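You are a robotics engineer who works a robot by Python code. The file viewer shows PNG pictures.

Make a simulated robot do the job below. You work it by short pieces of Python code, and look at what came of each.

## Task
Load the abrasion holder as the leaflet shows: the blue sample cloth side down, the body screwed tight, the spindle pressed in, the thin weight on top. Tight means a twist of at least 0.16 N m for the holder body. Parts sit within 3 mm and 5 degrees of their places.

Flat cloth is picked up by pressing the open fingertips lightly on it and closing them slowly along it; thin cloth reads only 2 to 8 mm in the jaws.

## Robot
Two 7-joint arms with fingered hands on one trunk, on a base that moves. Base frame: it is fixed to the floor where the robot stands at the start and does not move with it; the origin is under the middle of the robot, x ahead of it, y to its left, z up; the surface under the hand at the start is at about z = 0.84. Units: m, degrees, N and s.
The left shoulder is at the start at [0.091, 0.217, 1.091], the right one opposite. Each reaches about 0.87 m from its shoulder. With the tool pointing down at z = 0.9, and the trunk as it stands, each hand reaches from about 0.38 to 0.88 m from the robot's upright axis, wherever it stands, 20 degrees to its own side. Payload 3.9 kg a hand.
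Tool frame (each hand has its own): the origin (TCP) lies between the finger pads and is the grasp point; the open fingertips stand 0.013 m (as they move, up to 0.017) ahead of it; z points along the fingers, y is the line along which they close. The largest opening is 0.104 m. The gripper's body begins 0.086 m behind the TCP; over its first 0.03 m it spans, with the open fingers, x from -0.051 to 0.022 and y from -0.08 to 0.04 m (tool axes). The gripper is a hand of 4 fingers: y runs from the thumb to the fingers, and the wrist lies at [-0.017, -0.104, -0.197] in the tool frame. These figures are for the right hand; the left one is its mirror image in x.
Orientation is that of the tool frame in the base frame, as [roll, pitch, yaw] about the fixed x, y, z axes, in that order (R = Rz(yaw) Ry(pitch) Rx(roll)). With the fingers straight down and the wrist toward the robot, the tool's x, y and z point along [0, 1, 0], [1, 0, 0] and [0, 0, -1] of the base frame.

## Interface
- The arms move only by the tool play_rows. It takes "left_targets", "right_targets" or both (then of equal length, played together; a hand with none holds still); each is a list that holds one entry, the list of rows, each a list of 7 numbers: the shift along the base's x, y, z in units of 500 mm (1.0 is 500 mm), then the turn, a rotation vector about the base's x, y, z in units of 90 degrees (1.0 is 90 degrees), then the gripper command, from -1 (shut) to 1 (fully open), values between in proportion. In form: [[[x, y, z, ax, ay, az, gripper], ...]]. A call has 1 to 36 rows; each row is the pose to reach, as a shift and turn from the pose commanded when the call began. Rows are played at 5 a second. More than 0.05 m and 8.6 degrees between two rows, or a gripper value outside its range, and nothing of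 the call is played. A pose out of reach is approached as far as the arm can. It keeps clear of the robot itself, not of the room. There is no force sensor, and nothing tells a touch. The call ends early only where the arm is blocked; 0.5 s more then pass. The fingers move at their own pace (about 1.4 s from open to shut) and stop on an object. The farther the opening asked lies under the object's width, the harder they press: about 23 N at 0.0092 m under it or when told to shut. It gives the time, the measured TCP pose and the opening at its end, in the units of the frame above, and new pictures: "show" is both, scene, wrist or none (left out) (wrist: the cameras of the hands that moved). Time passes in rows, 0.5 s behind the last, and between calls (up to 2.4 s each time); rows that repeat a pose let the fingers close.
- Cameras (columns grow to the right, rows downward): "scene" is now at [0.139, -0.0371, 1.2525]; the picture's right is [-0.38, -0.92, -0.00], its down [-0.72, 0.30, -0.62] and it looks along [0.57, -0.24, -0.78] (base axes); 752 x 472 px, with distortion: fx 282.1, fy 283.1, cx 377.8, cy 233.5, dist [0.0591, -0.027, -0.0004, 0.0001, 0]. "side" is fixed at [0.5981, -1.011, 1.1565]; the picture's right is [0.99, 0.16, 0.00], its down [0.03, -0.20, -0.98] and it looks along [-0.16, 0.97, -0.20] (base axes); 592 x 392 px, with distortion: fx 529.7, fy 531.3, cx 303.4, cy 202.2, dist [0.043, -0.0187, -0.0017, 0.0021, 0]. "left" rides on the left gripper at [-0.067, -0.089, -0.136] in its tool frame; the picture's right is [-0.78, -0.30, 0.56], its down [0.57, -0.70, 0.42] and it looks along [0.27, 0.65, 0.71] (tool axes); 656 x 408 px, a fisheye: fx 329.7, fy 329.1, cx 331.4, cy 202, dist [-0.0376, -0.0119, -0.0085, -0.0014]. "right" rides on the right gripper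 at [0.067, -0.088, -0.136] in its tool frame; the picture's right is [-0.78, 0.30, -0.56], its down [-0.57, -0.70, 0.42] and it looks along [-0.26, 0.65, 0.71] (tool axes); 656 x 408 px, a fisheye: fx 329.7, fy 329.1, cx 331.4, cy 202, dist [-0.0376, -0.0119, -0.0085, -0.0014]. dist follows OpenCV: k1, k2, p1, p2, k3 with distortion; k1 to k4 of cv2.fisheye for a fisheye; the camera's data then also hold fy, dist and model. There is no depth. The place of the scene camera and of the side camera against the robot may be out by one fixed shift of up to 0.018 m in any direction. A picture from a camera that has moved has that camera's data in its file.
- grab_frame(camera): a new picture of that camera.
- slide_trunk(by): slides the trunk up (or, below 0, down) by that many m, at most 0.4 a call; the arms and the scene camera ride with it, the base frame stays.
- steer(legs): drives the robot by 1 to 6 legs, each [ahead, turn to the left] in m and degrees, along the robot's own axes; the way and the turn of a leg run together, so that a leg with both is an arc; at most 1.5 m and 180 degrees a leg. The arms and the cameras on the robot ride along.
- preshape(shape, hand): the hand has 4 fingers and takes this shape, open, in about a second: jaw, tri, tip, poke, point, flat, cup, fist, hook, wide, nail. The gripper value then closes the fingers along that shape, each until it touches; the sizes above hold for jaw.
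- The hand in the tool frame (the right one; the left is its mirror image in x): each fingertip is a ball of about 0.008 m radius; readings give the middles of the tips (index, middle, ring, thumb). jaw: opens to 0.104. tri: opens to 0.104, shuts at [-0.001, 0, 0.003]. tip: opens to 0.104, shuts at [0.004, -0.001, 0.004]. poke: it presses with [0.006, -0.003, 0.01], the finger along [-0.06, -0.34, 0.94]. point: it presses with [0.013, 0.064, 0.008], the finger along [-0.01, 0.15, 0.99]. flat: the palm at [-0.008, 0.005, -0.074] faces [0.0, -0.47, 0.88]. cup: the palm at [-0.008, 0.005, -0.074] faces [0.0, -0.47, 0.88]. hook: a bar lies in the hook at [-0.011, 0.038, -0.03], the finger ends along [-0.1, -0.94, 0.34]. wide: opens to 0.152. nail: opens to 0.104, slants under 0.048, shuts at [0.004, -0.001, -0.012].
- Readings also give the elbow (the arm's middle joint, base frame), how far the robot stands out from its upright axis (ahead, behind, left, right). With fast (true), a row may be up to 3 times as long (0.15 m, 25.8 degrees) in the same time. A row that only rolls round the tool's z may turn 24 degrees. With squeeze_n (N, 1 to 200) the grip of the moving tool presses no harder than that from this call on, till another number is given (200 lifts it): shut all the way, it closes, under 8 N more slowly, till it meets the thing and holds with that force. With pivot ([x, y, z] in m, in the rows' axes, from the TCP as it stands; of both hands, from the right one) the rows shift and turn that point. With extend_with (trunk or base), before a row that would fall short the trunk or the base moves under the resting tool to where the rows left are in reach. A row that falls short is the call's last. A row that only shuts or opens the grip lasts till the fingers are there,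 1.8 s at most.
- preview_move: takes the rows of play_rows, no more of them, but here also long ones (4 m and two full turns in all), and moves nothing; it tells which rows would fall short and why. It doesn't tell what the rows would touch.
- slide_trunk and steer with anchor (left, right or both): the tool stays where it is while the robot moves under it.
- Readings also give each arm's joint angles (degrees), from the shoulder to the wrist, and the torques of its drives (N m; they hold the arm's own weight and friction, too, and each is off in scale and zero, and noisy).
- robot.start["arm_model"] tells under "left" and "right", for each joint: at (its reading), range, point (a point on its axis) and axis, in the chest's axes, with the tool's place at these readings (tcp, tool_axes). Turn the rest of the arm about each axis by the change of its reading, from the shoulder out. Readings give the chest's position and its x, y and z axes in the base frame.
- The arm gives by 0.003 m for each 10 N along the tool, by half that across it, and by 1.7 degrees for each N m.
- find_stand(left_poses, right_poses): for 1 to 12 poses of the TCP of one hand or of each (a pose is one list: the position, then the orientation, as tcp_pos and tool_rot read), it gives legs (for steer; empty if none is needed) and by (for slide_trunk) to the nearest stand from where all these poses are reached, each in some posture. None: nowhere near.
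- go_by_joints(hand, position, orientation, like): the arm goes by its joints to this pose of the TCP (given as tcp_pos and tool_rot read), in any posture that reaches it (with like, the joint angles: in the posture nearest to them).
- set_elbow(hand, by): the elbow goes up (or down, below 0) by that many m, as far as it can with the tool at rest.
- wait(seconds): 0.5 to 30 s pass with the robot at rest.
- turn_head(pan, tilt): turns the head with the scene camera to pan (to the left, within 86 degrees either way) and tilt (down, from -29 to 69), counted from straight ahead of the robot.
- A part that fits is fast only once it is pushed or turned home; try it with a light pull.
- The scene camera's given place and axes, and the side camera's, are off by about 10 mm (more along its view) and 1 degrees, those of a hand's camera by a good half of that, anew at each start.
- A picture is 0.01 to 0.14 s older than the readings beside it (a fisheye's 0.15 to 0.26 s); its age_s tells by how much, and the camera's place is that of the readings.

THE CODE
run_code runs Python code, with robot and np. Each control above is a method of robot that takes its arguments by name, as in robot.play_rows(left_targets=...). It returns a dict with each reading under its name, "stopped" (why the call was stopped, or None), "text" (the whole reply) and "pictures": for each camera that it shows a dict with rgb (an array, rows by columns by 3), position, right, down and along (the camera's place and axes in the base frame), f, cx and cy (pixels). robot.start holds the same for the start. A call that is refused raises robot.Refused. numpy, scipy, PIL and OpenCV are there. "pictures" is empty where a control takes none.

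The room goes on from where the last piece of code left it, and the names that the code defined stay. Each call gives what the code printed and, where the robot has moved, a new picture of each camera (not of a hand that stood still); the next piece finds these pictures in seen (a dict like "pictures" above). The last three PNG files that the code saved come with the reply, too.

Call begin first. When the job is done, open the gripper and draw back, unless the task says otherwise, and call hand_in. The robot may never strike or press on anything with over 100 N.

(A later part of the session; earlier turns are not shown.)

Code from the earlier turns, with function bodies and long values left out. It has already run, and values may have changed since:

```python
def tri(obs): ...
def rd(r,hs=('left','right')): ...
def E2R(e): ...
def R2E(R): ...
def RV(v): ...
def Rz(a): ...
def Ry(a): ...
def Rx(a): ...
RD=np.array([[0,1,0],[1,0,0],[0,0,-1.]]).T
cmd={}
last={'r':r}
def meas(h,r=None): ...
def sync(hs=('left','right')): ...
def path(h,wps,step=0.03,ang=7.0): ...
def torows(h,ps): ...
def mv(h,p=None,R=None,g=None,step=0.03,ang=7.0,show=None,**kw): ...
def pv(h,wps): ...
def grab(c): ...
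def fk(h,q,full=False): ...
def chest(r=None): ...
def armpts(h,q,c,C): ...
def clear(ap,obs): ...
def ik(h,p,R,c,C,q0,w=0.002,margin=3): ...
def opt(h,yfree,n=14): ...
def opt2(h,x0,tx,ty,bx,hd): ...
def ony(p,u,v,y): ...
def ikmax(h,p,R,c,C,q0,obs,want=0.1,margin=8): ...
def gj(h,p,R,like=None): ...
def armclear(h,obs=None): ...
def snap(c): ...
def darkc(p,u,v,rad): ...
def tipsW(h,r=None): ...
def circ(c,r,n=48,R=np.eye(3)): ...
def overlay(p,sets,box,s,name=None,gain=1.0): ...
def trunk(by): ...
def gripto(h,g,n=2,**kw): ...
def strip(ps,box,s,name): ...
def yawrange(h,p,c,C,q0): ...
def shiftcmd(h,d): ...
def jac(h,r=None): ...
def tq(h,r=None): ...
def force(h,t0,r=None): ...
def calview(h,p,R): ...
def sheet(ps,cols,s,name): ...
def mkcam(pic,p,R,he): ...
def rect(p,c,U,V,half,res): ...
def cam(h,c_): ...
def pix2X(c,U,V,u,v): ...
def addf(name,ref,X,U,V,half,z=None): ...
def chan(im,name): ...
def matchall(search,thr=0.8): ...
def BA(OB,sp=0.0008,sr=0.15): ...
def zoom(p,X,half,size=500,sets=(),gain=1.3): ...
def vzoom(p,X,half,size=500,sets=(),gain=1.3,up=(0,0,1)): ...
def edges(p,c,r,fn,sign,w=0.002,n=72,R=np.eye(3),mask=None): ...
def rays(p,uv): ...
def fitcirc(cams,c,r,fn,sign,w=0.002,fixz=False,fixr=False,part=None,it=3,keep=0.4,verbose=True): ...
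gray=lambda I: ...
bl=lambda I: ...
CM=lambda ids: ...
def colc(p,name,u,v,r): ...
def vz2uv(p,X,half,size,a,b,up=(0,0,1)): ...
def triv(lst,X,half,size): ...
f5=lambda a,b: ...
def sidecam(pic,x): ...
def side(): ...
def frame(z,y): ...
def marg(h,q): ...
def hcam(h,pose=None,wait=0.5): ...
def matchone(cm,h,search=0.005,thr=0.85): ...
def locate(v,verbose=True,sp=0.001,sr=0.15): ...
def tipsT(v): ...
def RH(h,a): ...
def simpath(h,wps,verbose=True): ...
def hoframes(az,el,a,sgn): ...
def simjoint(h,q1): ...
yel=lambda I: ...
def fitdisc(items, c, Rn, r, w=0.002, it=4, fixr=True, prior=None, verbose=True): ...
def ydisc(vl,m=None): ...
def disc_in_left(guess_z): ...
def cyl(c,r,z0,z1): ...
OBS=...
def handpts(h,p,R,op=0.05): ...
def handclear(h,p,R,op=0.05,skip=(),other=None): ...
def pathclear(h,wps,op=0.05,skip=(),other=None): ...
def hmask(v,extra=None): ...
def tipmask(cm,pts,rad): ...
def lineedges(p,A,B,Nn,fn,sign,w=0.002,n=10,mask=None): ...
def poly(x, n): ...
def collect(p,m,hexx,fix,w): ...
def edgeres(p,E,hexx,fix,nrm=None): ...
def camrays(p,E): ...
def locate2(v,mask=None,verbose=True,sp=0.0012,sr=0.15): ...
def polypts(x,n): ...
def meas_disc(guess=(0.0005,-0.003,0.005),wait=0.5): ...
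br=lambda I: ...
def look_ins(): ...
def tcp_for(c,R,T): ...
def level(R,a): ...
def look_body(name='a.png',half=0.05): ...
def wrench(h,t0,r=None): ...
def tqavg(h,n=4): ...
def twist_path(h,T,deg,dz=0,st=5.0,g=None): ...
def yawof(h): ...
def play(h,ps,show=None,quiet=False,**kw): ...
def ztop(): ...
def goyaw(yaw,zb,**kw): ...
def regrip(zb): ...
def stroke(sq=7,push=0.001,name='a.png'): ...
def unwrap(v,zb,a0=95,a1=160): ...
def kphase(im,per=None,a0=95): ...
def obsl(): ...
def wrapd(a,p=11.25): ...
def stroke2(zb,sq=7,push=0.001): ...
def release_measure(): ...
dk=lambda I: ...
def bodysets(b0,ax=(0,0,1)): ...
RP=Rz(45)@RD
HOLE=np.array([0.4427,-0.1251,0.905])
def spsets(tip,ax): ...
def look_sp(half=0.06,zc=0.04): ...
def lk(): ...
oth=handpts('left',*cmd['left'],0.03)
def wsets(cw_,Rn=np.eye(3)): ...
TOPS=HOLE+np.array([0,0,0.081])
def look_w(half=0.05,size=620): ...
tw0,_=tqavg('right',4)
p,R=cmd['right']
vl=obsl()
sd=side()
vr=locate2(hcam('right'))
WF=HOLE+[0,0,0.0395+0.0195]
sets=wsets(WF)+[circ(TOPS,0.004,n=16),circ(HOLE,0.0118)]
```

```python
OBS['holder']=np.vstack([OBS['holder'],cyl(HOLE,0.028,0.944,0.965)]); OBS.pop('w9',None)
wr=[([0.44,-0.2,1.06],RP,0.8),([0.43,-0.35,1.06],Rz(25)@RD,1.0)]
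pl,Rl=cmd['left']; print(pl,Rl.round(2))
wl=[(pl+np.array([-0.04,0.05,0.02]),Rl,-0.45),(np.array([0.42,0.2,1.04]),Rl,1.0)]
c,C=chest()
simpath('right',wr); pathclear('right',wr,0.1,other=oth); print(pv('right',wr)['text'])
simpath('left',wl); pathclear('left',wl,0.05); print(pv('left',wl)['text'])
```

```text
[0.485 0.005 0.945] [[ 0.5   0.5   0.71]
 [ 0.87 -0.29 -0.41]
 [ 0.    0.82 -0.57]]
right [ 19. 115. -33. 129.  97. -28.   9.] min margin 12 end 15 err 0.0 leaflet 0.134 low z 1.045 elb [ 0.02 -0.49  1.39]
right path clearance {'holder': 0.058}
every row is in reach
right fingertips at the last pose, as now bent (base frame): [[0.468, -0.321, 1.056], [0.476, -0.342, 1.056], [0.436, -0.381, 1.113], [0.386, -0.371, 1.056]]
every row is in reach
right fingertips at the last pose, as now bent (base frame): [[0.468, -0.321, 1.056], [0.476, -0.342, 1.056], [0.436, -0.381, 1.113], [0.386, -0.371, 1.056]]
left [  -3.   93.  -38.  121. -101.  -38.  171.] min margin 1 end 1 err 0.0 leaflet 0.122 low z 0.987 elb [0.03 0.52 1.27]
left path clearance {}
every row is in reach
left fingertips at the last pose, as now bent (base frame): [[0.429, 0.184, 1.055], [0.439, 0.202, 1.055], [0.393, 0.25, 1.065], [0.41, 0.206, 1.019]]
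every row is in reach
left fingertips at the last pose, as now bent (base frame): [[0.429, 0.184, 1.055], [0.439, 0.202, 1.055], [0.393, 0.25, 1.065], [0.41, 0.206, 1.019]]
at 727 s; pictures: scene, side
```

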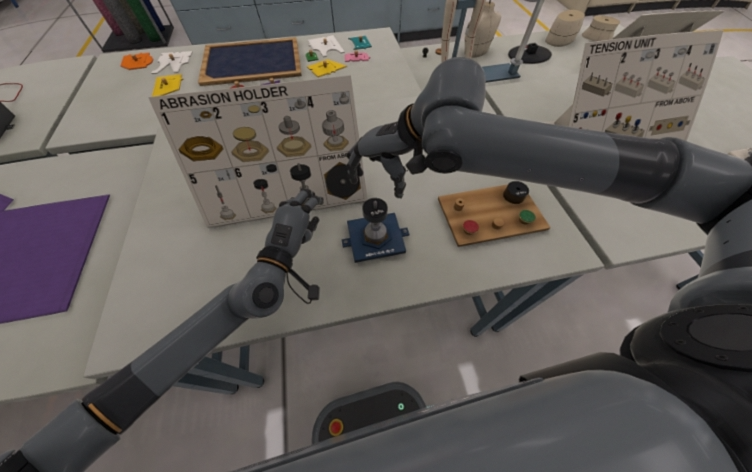

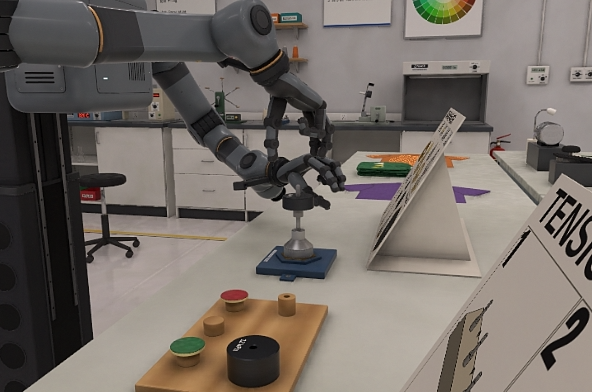

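```python
play('right',path('right',wr,0.025,6))
wl=[(pl+np.array([-0.04,0.05,0.02]),Rl,-0.45),(np.array([0.43,0.17,1.01]),Rl,1.0)]
print(pv('left',wl)['text'])
play('left',path('left',wl,0.025,6))
last['r']=robot.wait(seconds=3)
sd=side(); sc=snap('scene')
a=vzoom(sd,HOLE+[0,0,0.02],0.085,700,gain=1.4)
b=vzoom(sc,HOLE+[0,0,0.02],0.1,700,gain=1.4)
sheet([a,b],2,1,'a.png')
s0_=robot.start['pictures']['side']['rgb']
sheet([s0_,sd['rgb']],2,1.5,'b.png')
```

```text
right t 729.5 pos [ 0.431  -0.352   1.0615] err mm [ 1.  -2.   1.5] rot err [ 0.2 -0.5 -0.3] open 0.1035 J [17.3, 116.4, -31.4, 128.9, 97.9, -27.2, 8.5]
every row is in reach
left fingertips at the last pose, as now bent (base frame): [[0.439, 0.154, 1.025], [0.449, 0.172, 1.025], [0.403, 0.22, 1.035], [0.42, 0.176, 0.989]]
every row is in reach
left fingertips at the last pose, as now bent (base frame): [[0.439, 0.154, 1.025], [0.449, 0.172, 1.025], [0.403, 0.22, 1.035], [0.42, 0.176, 0.989]]
left t 731.6 pos [0.4288 0.1722 1.0082] err mm [-1.2  2.2 -1.8] rot err [ 0.1  0.3 -0.1] open 0.0948 J [0.3, 82.0, -41.5, 117.0, -102.6, -34.1, 165.7]
at 736 s; pictures: scene, right, left, side, a.png, b.png
```

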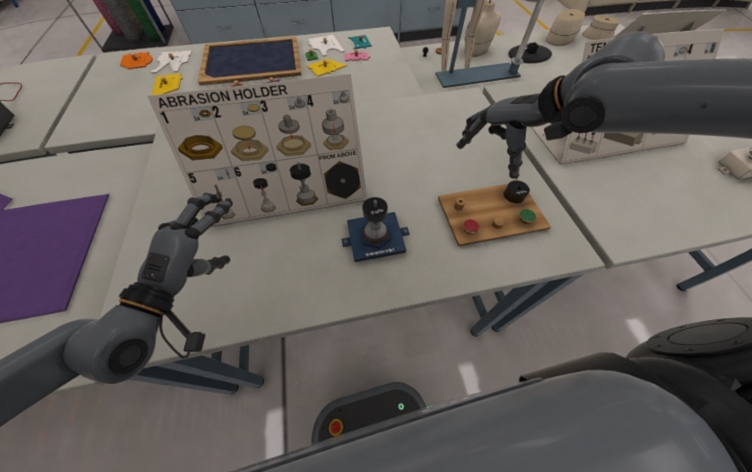

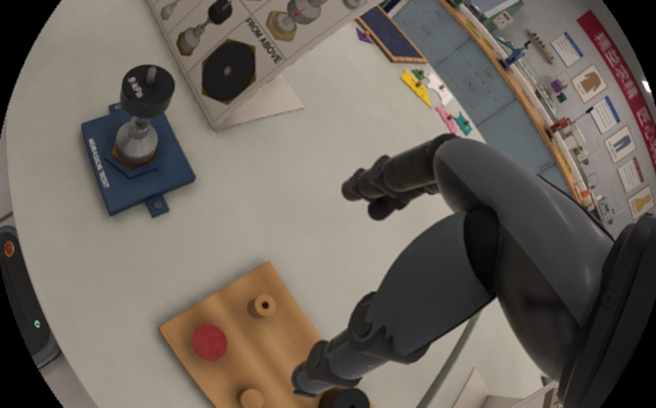

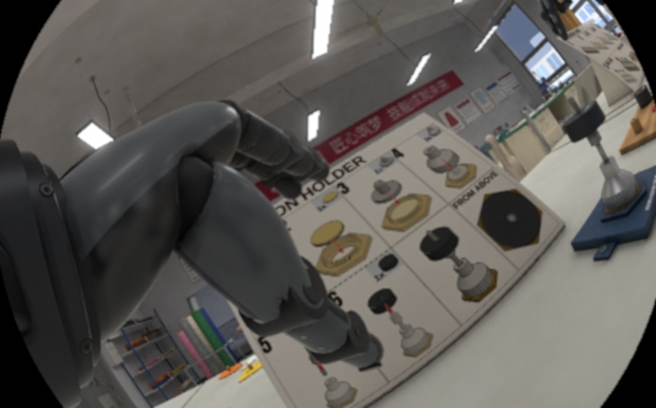

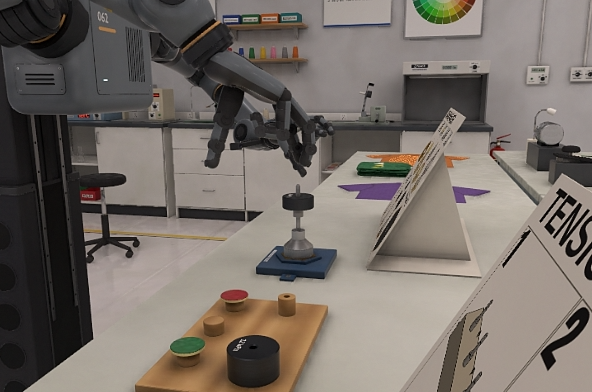

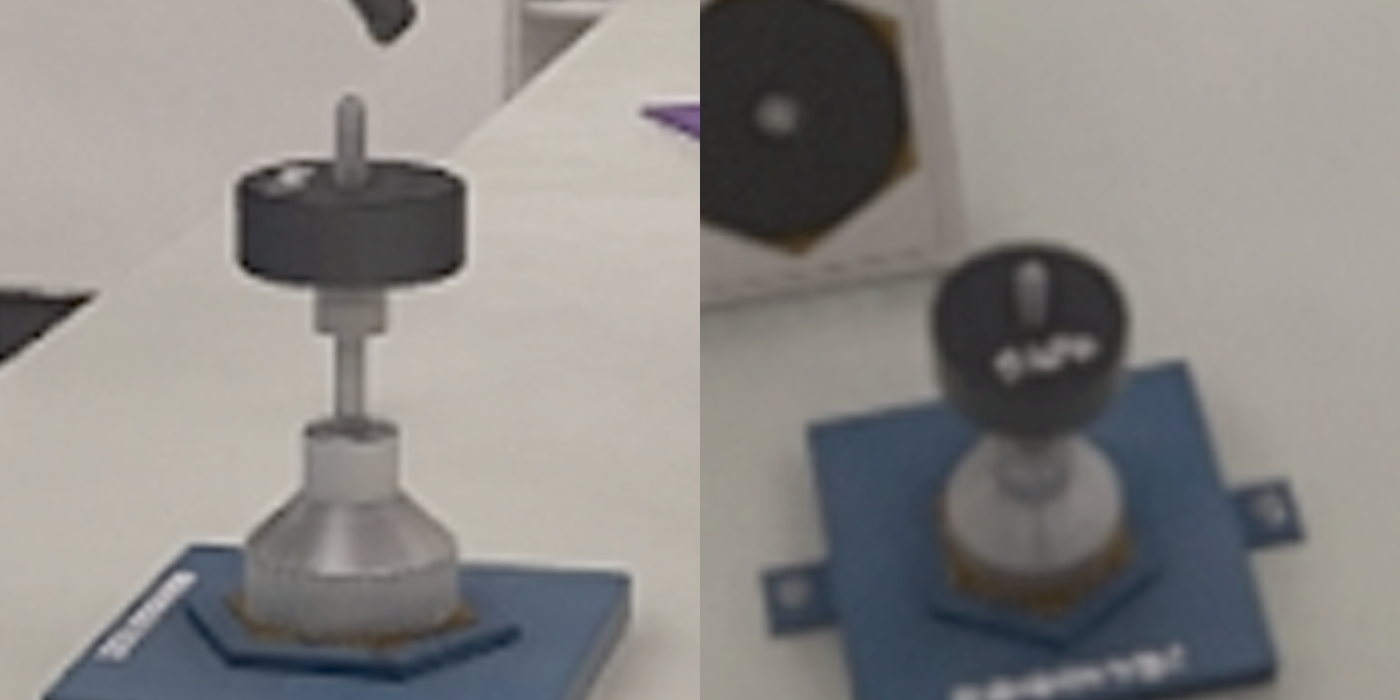

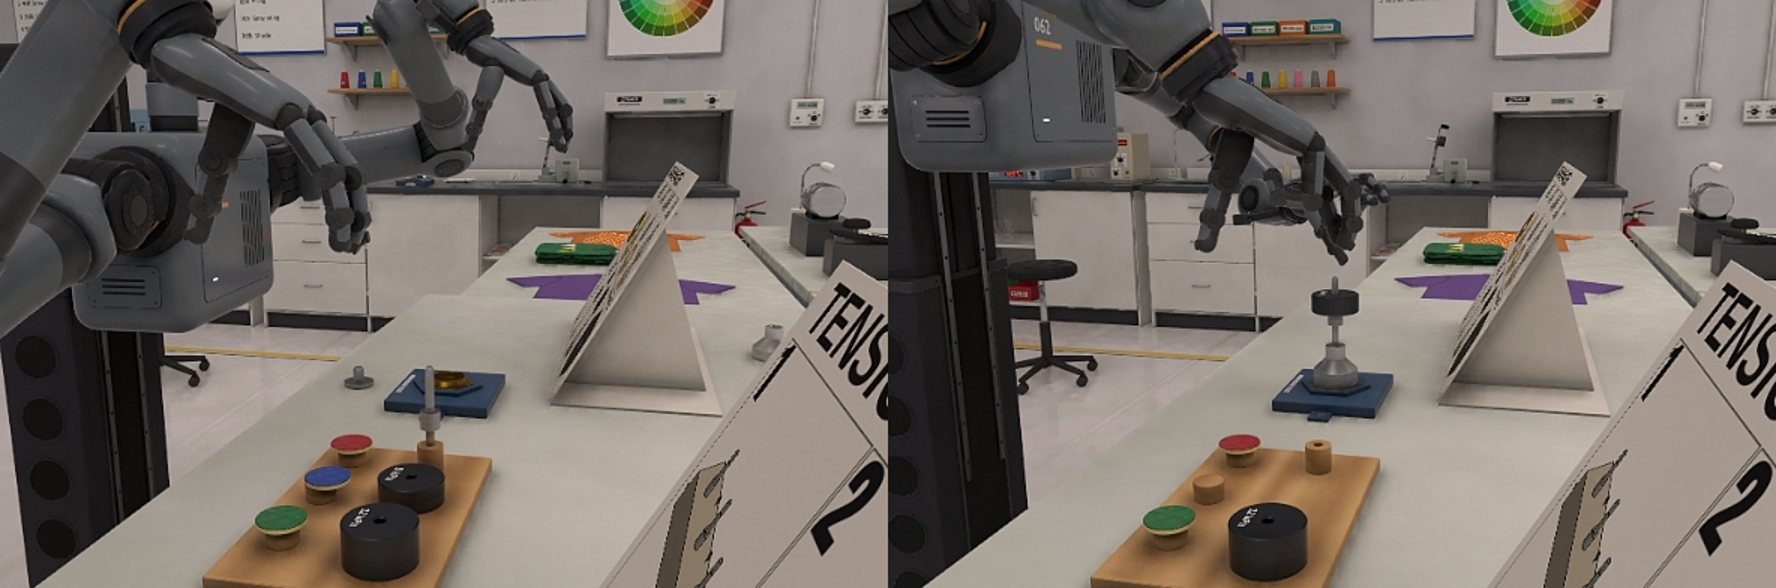

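Request:
hand_in()

```text
Handed in.
```

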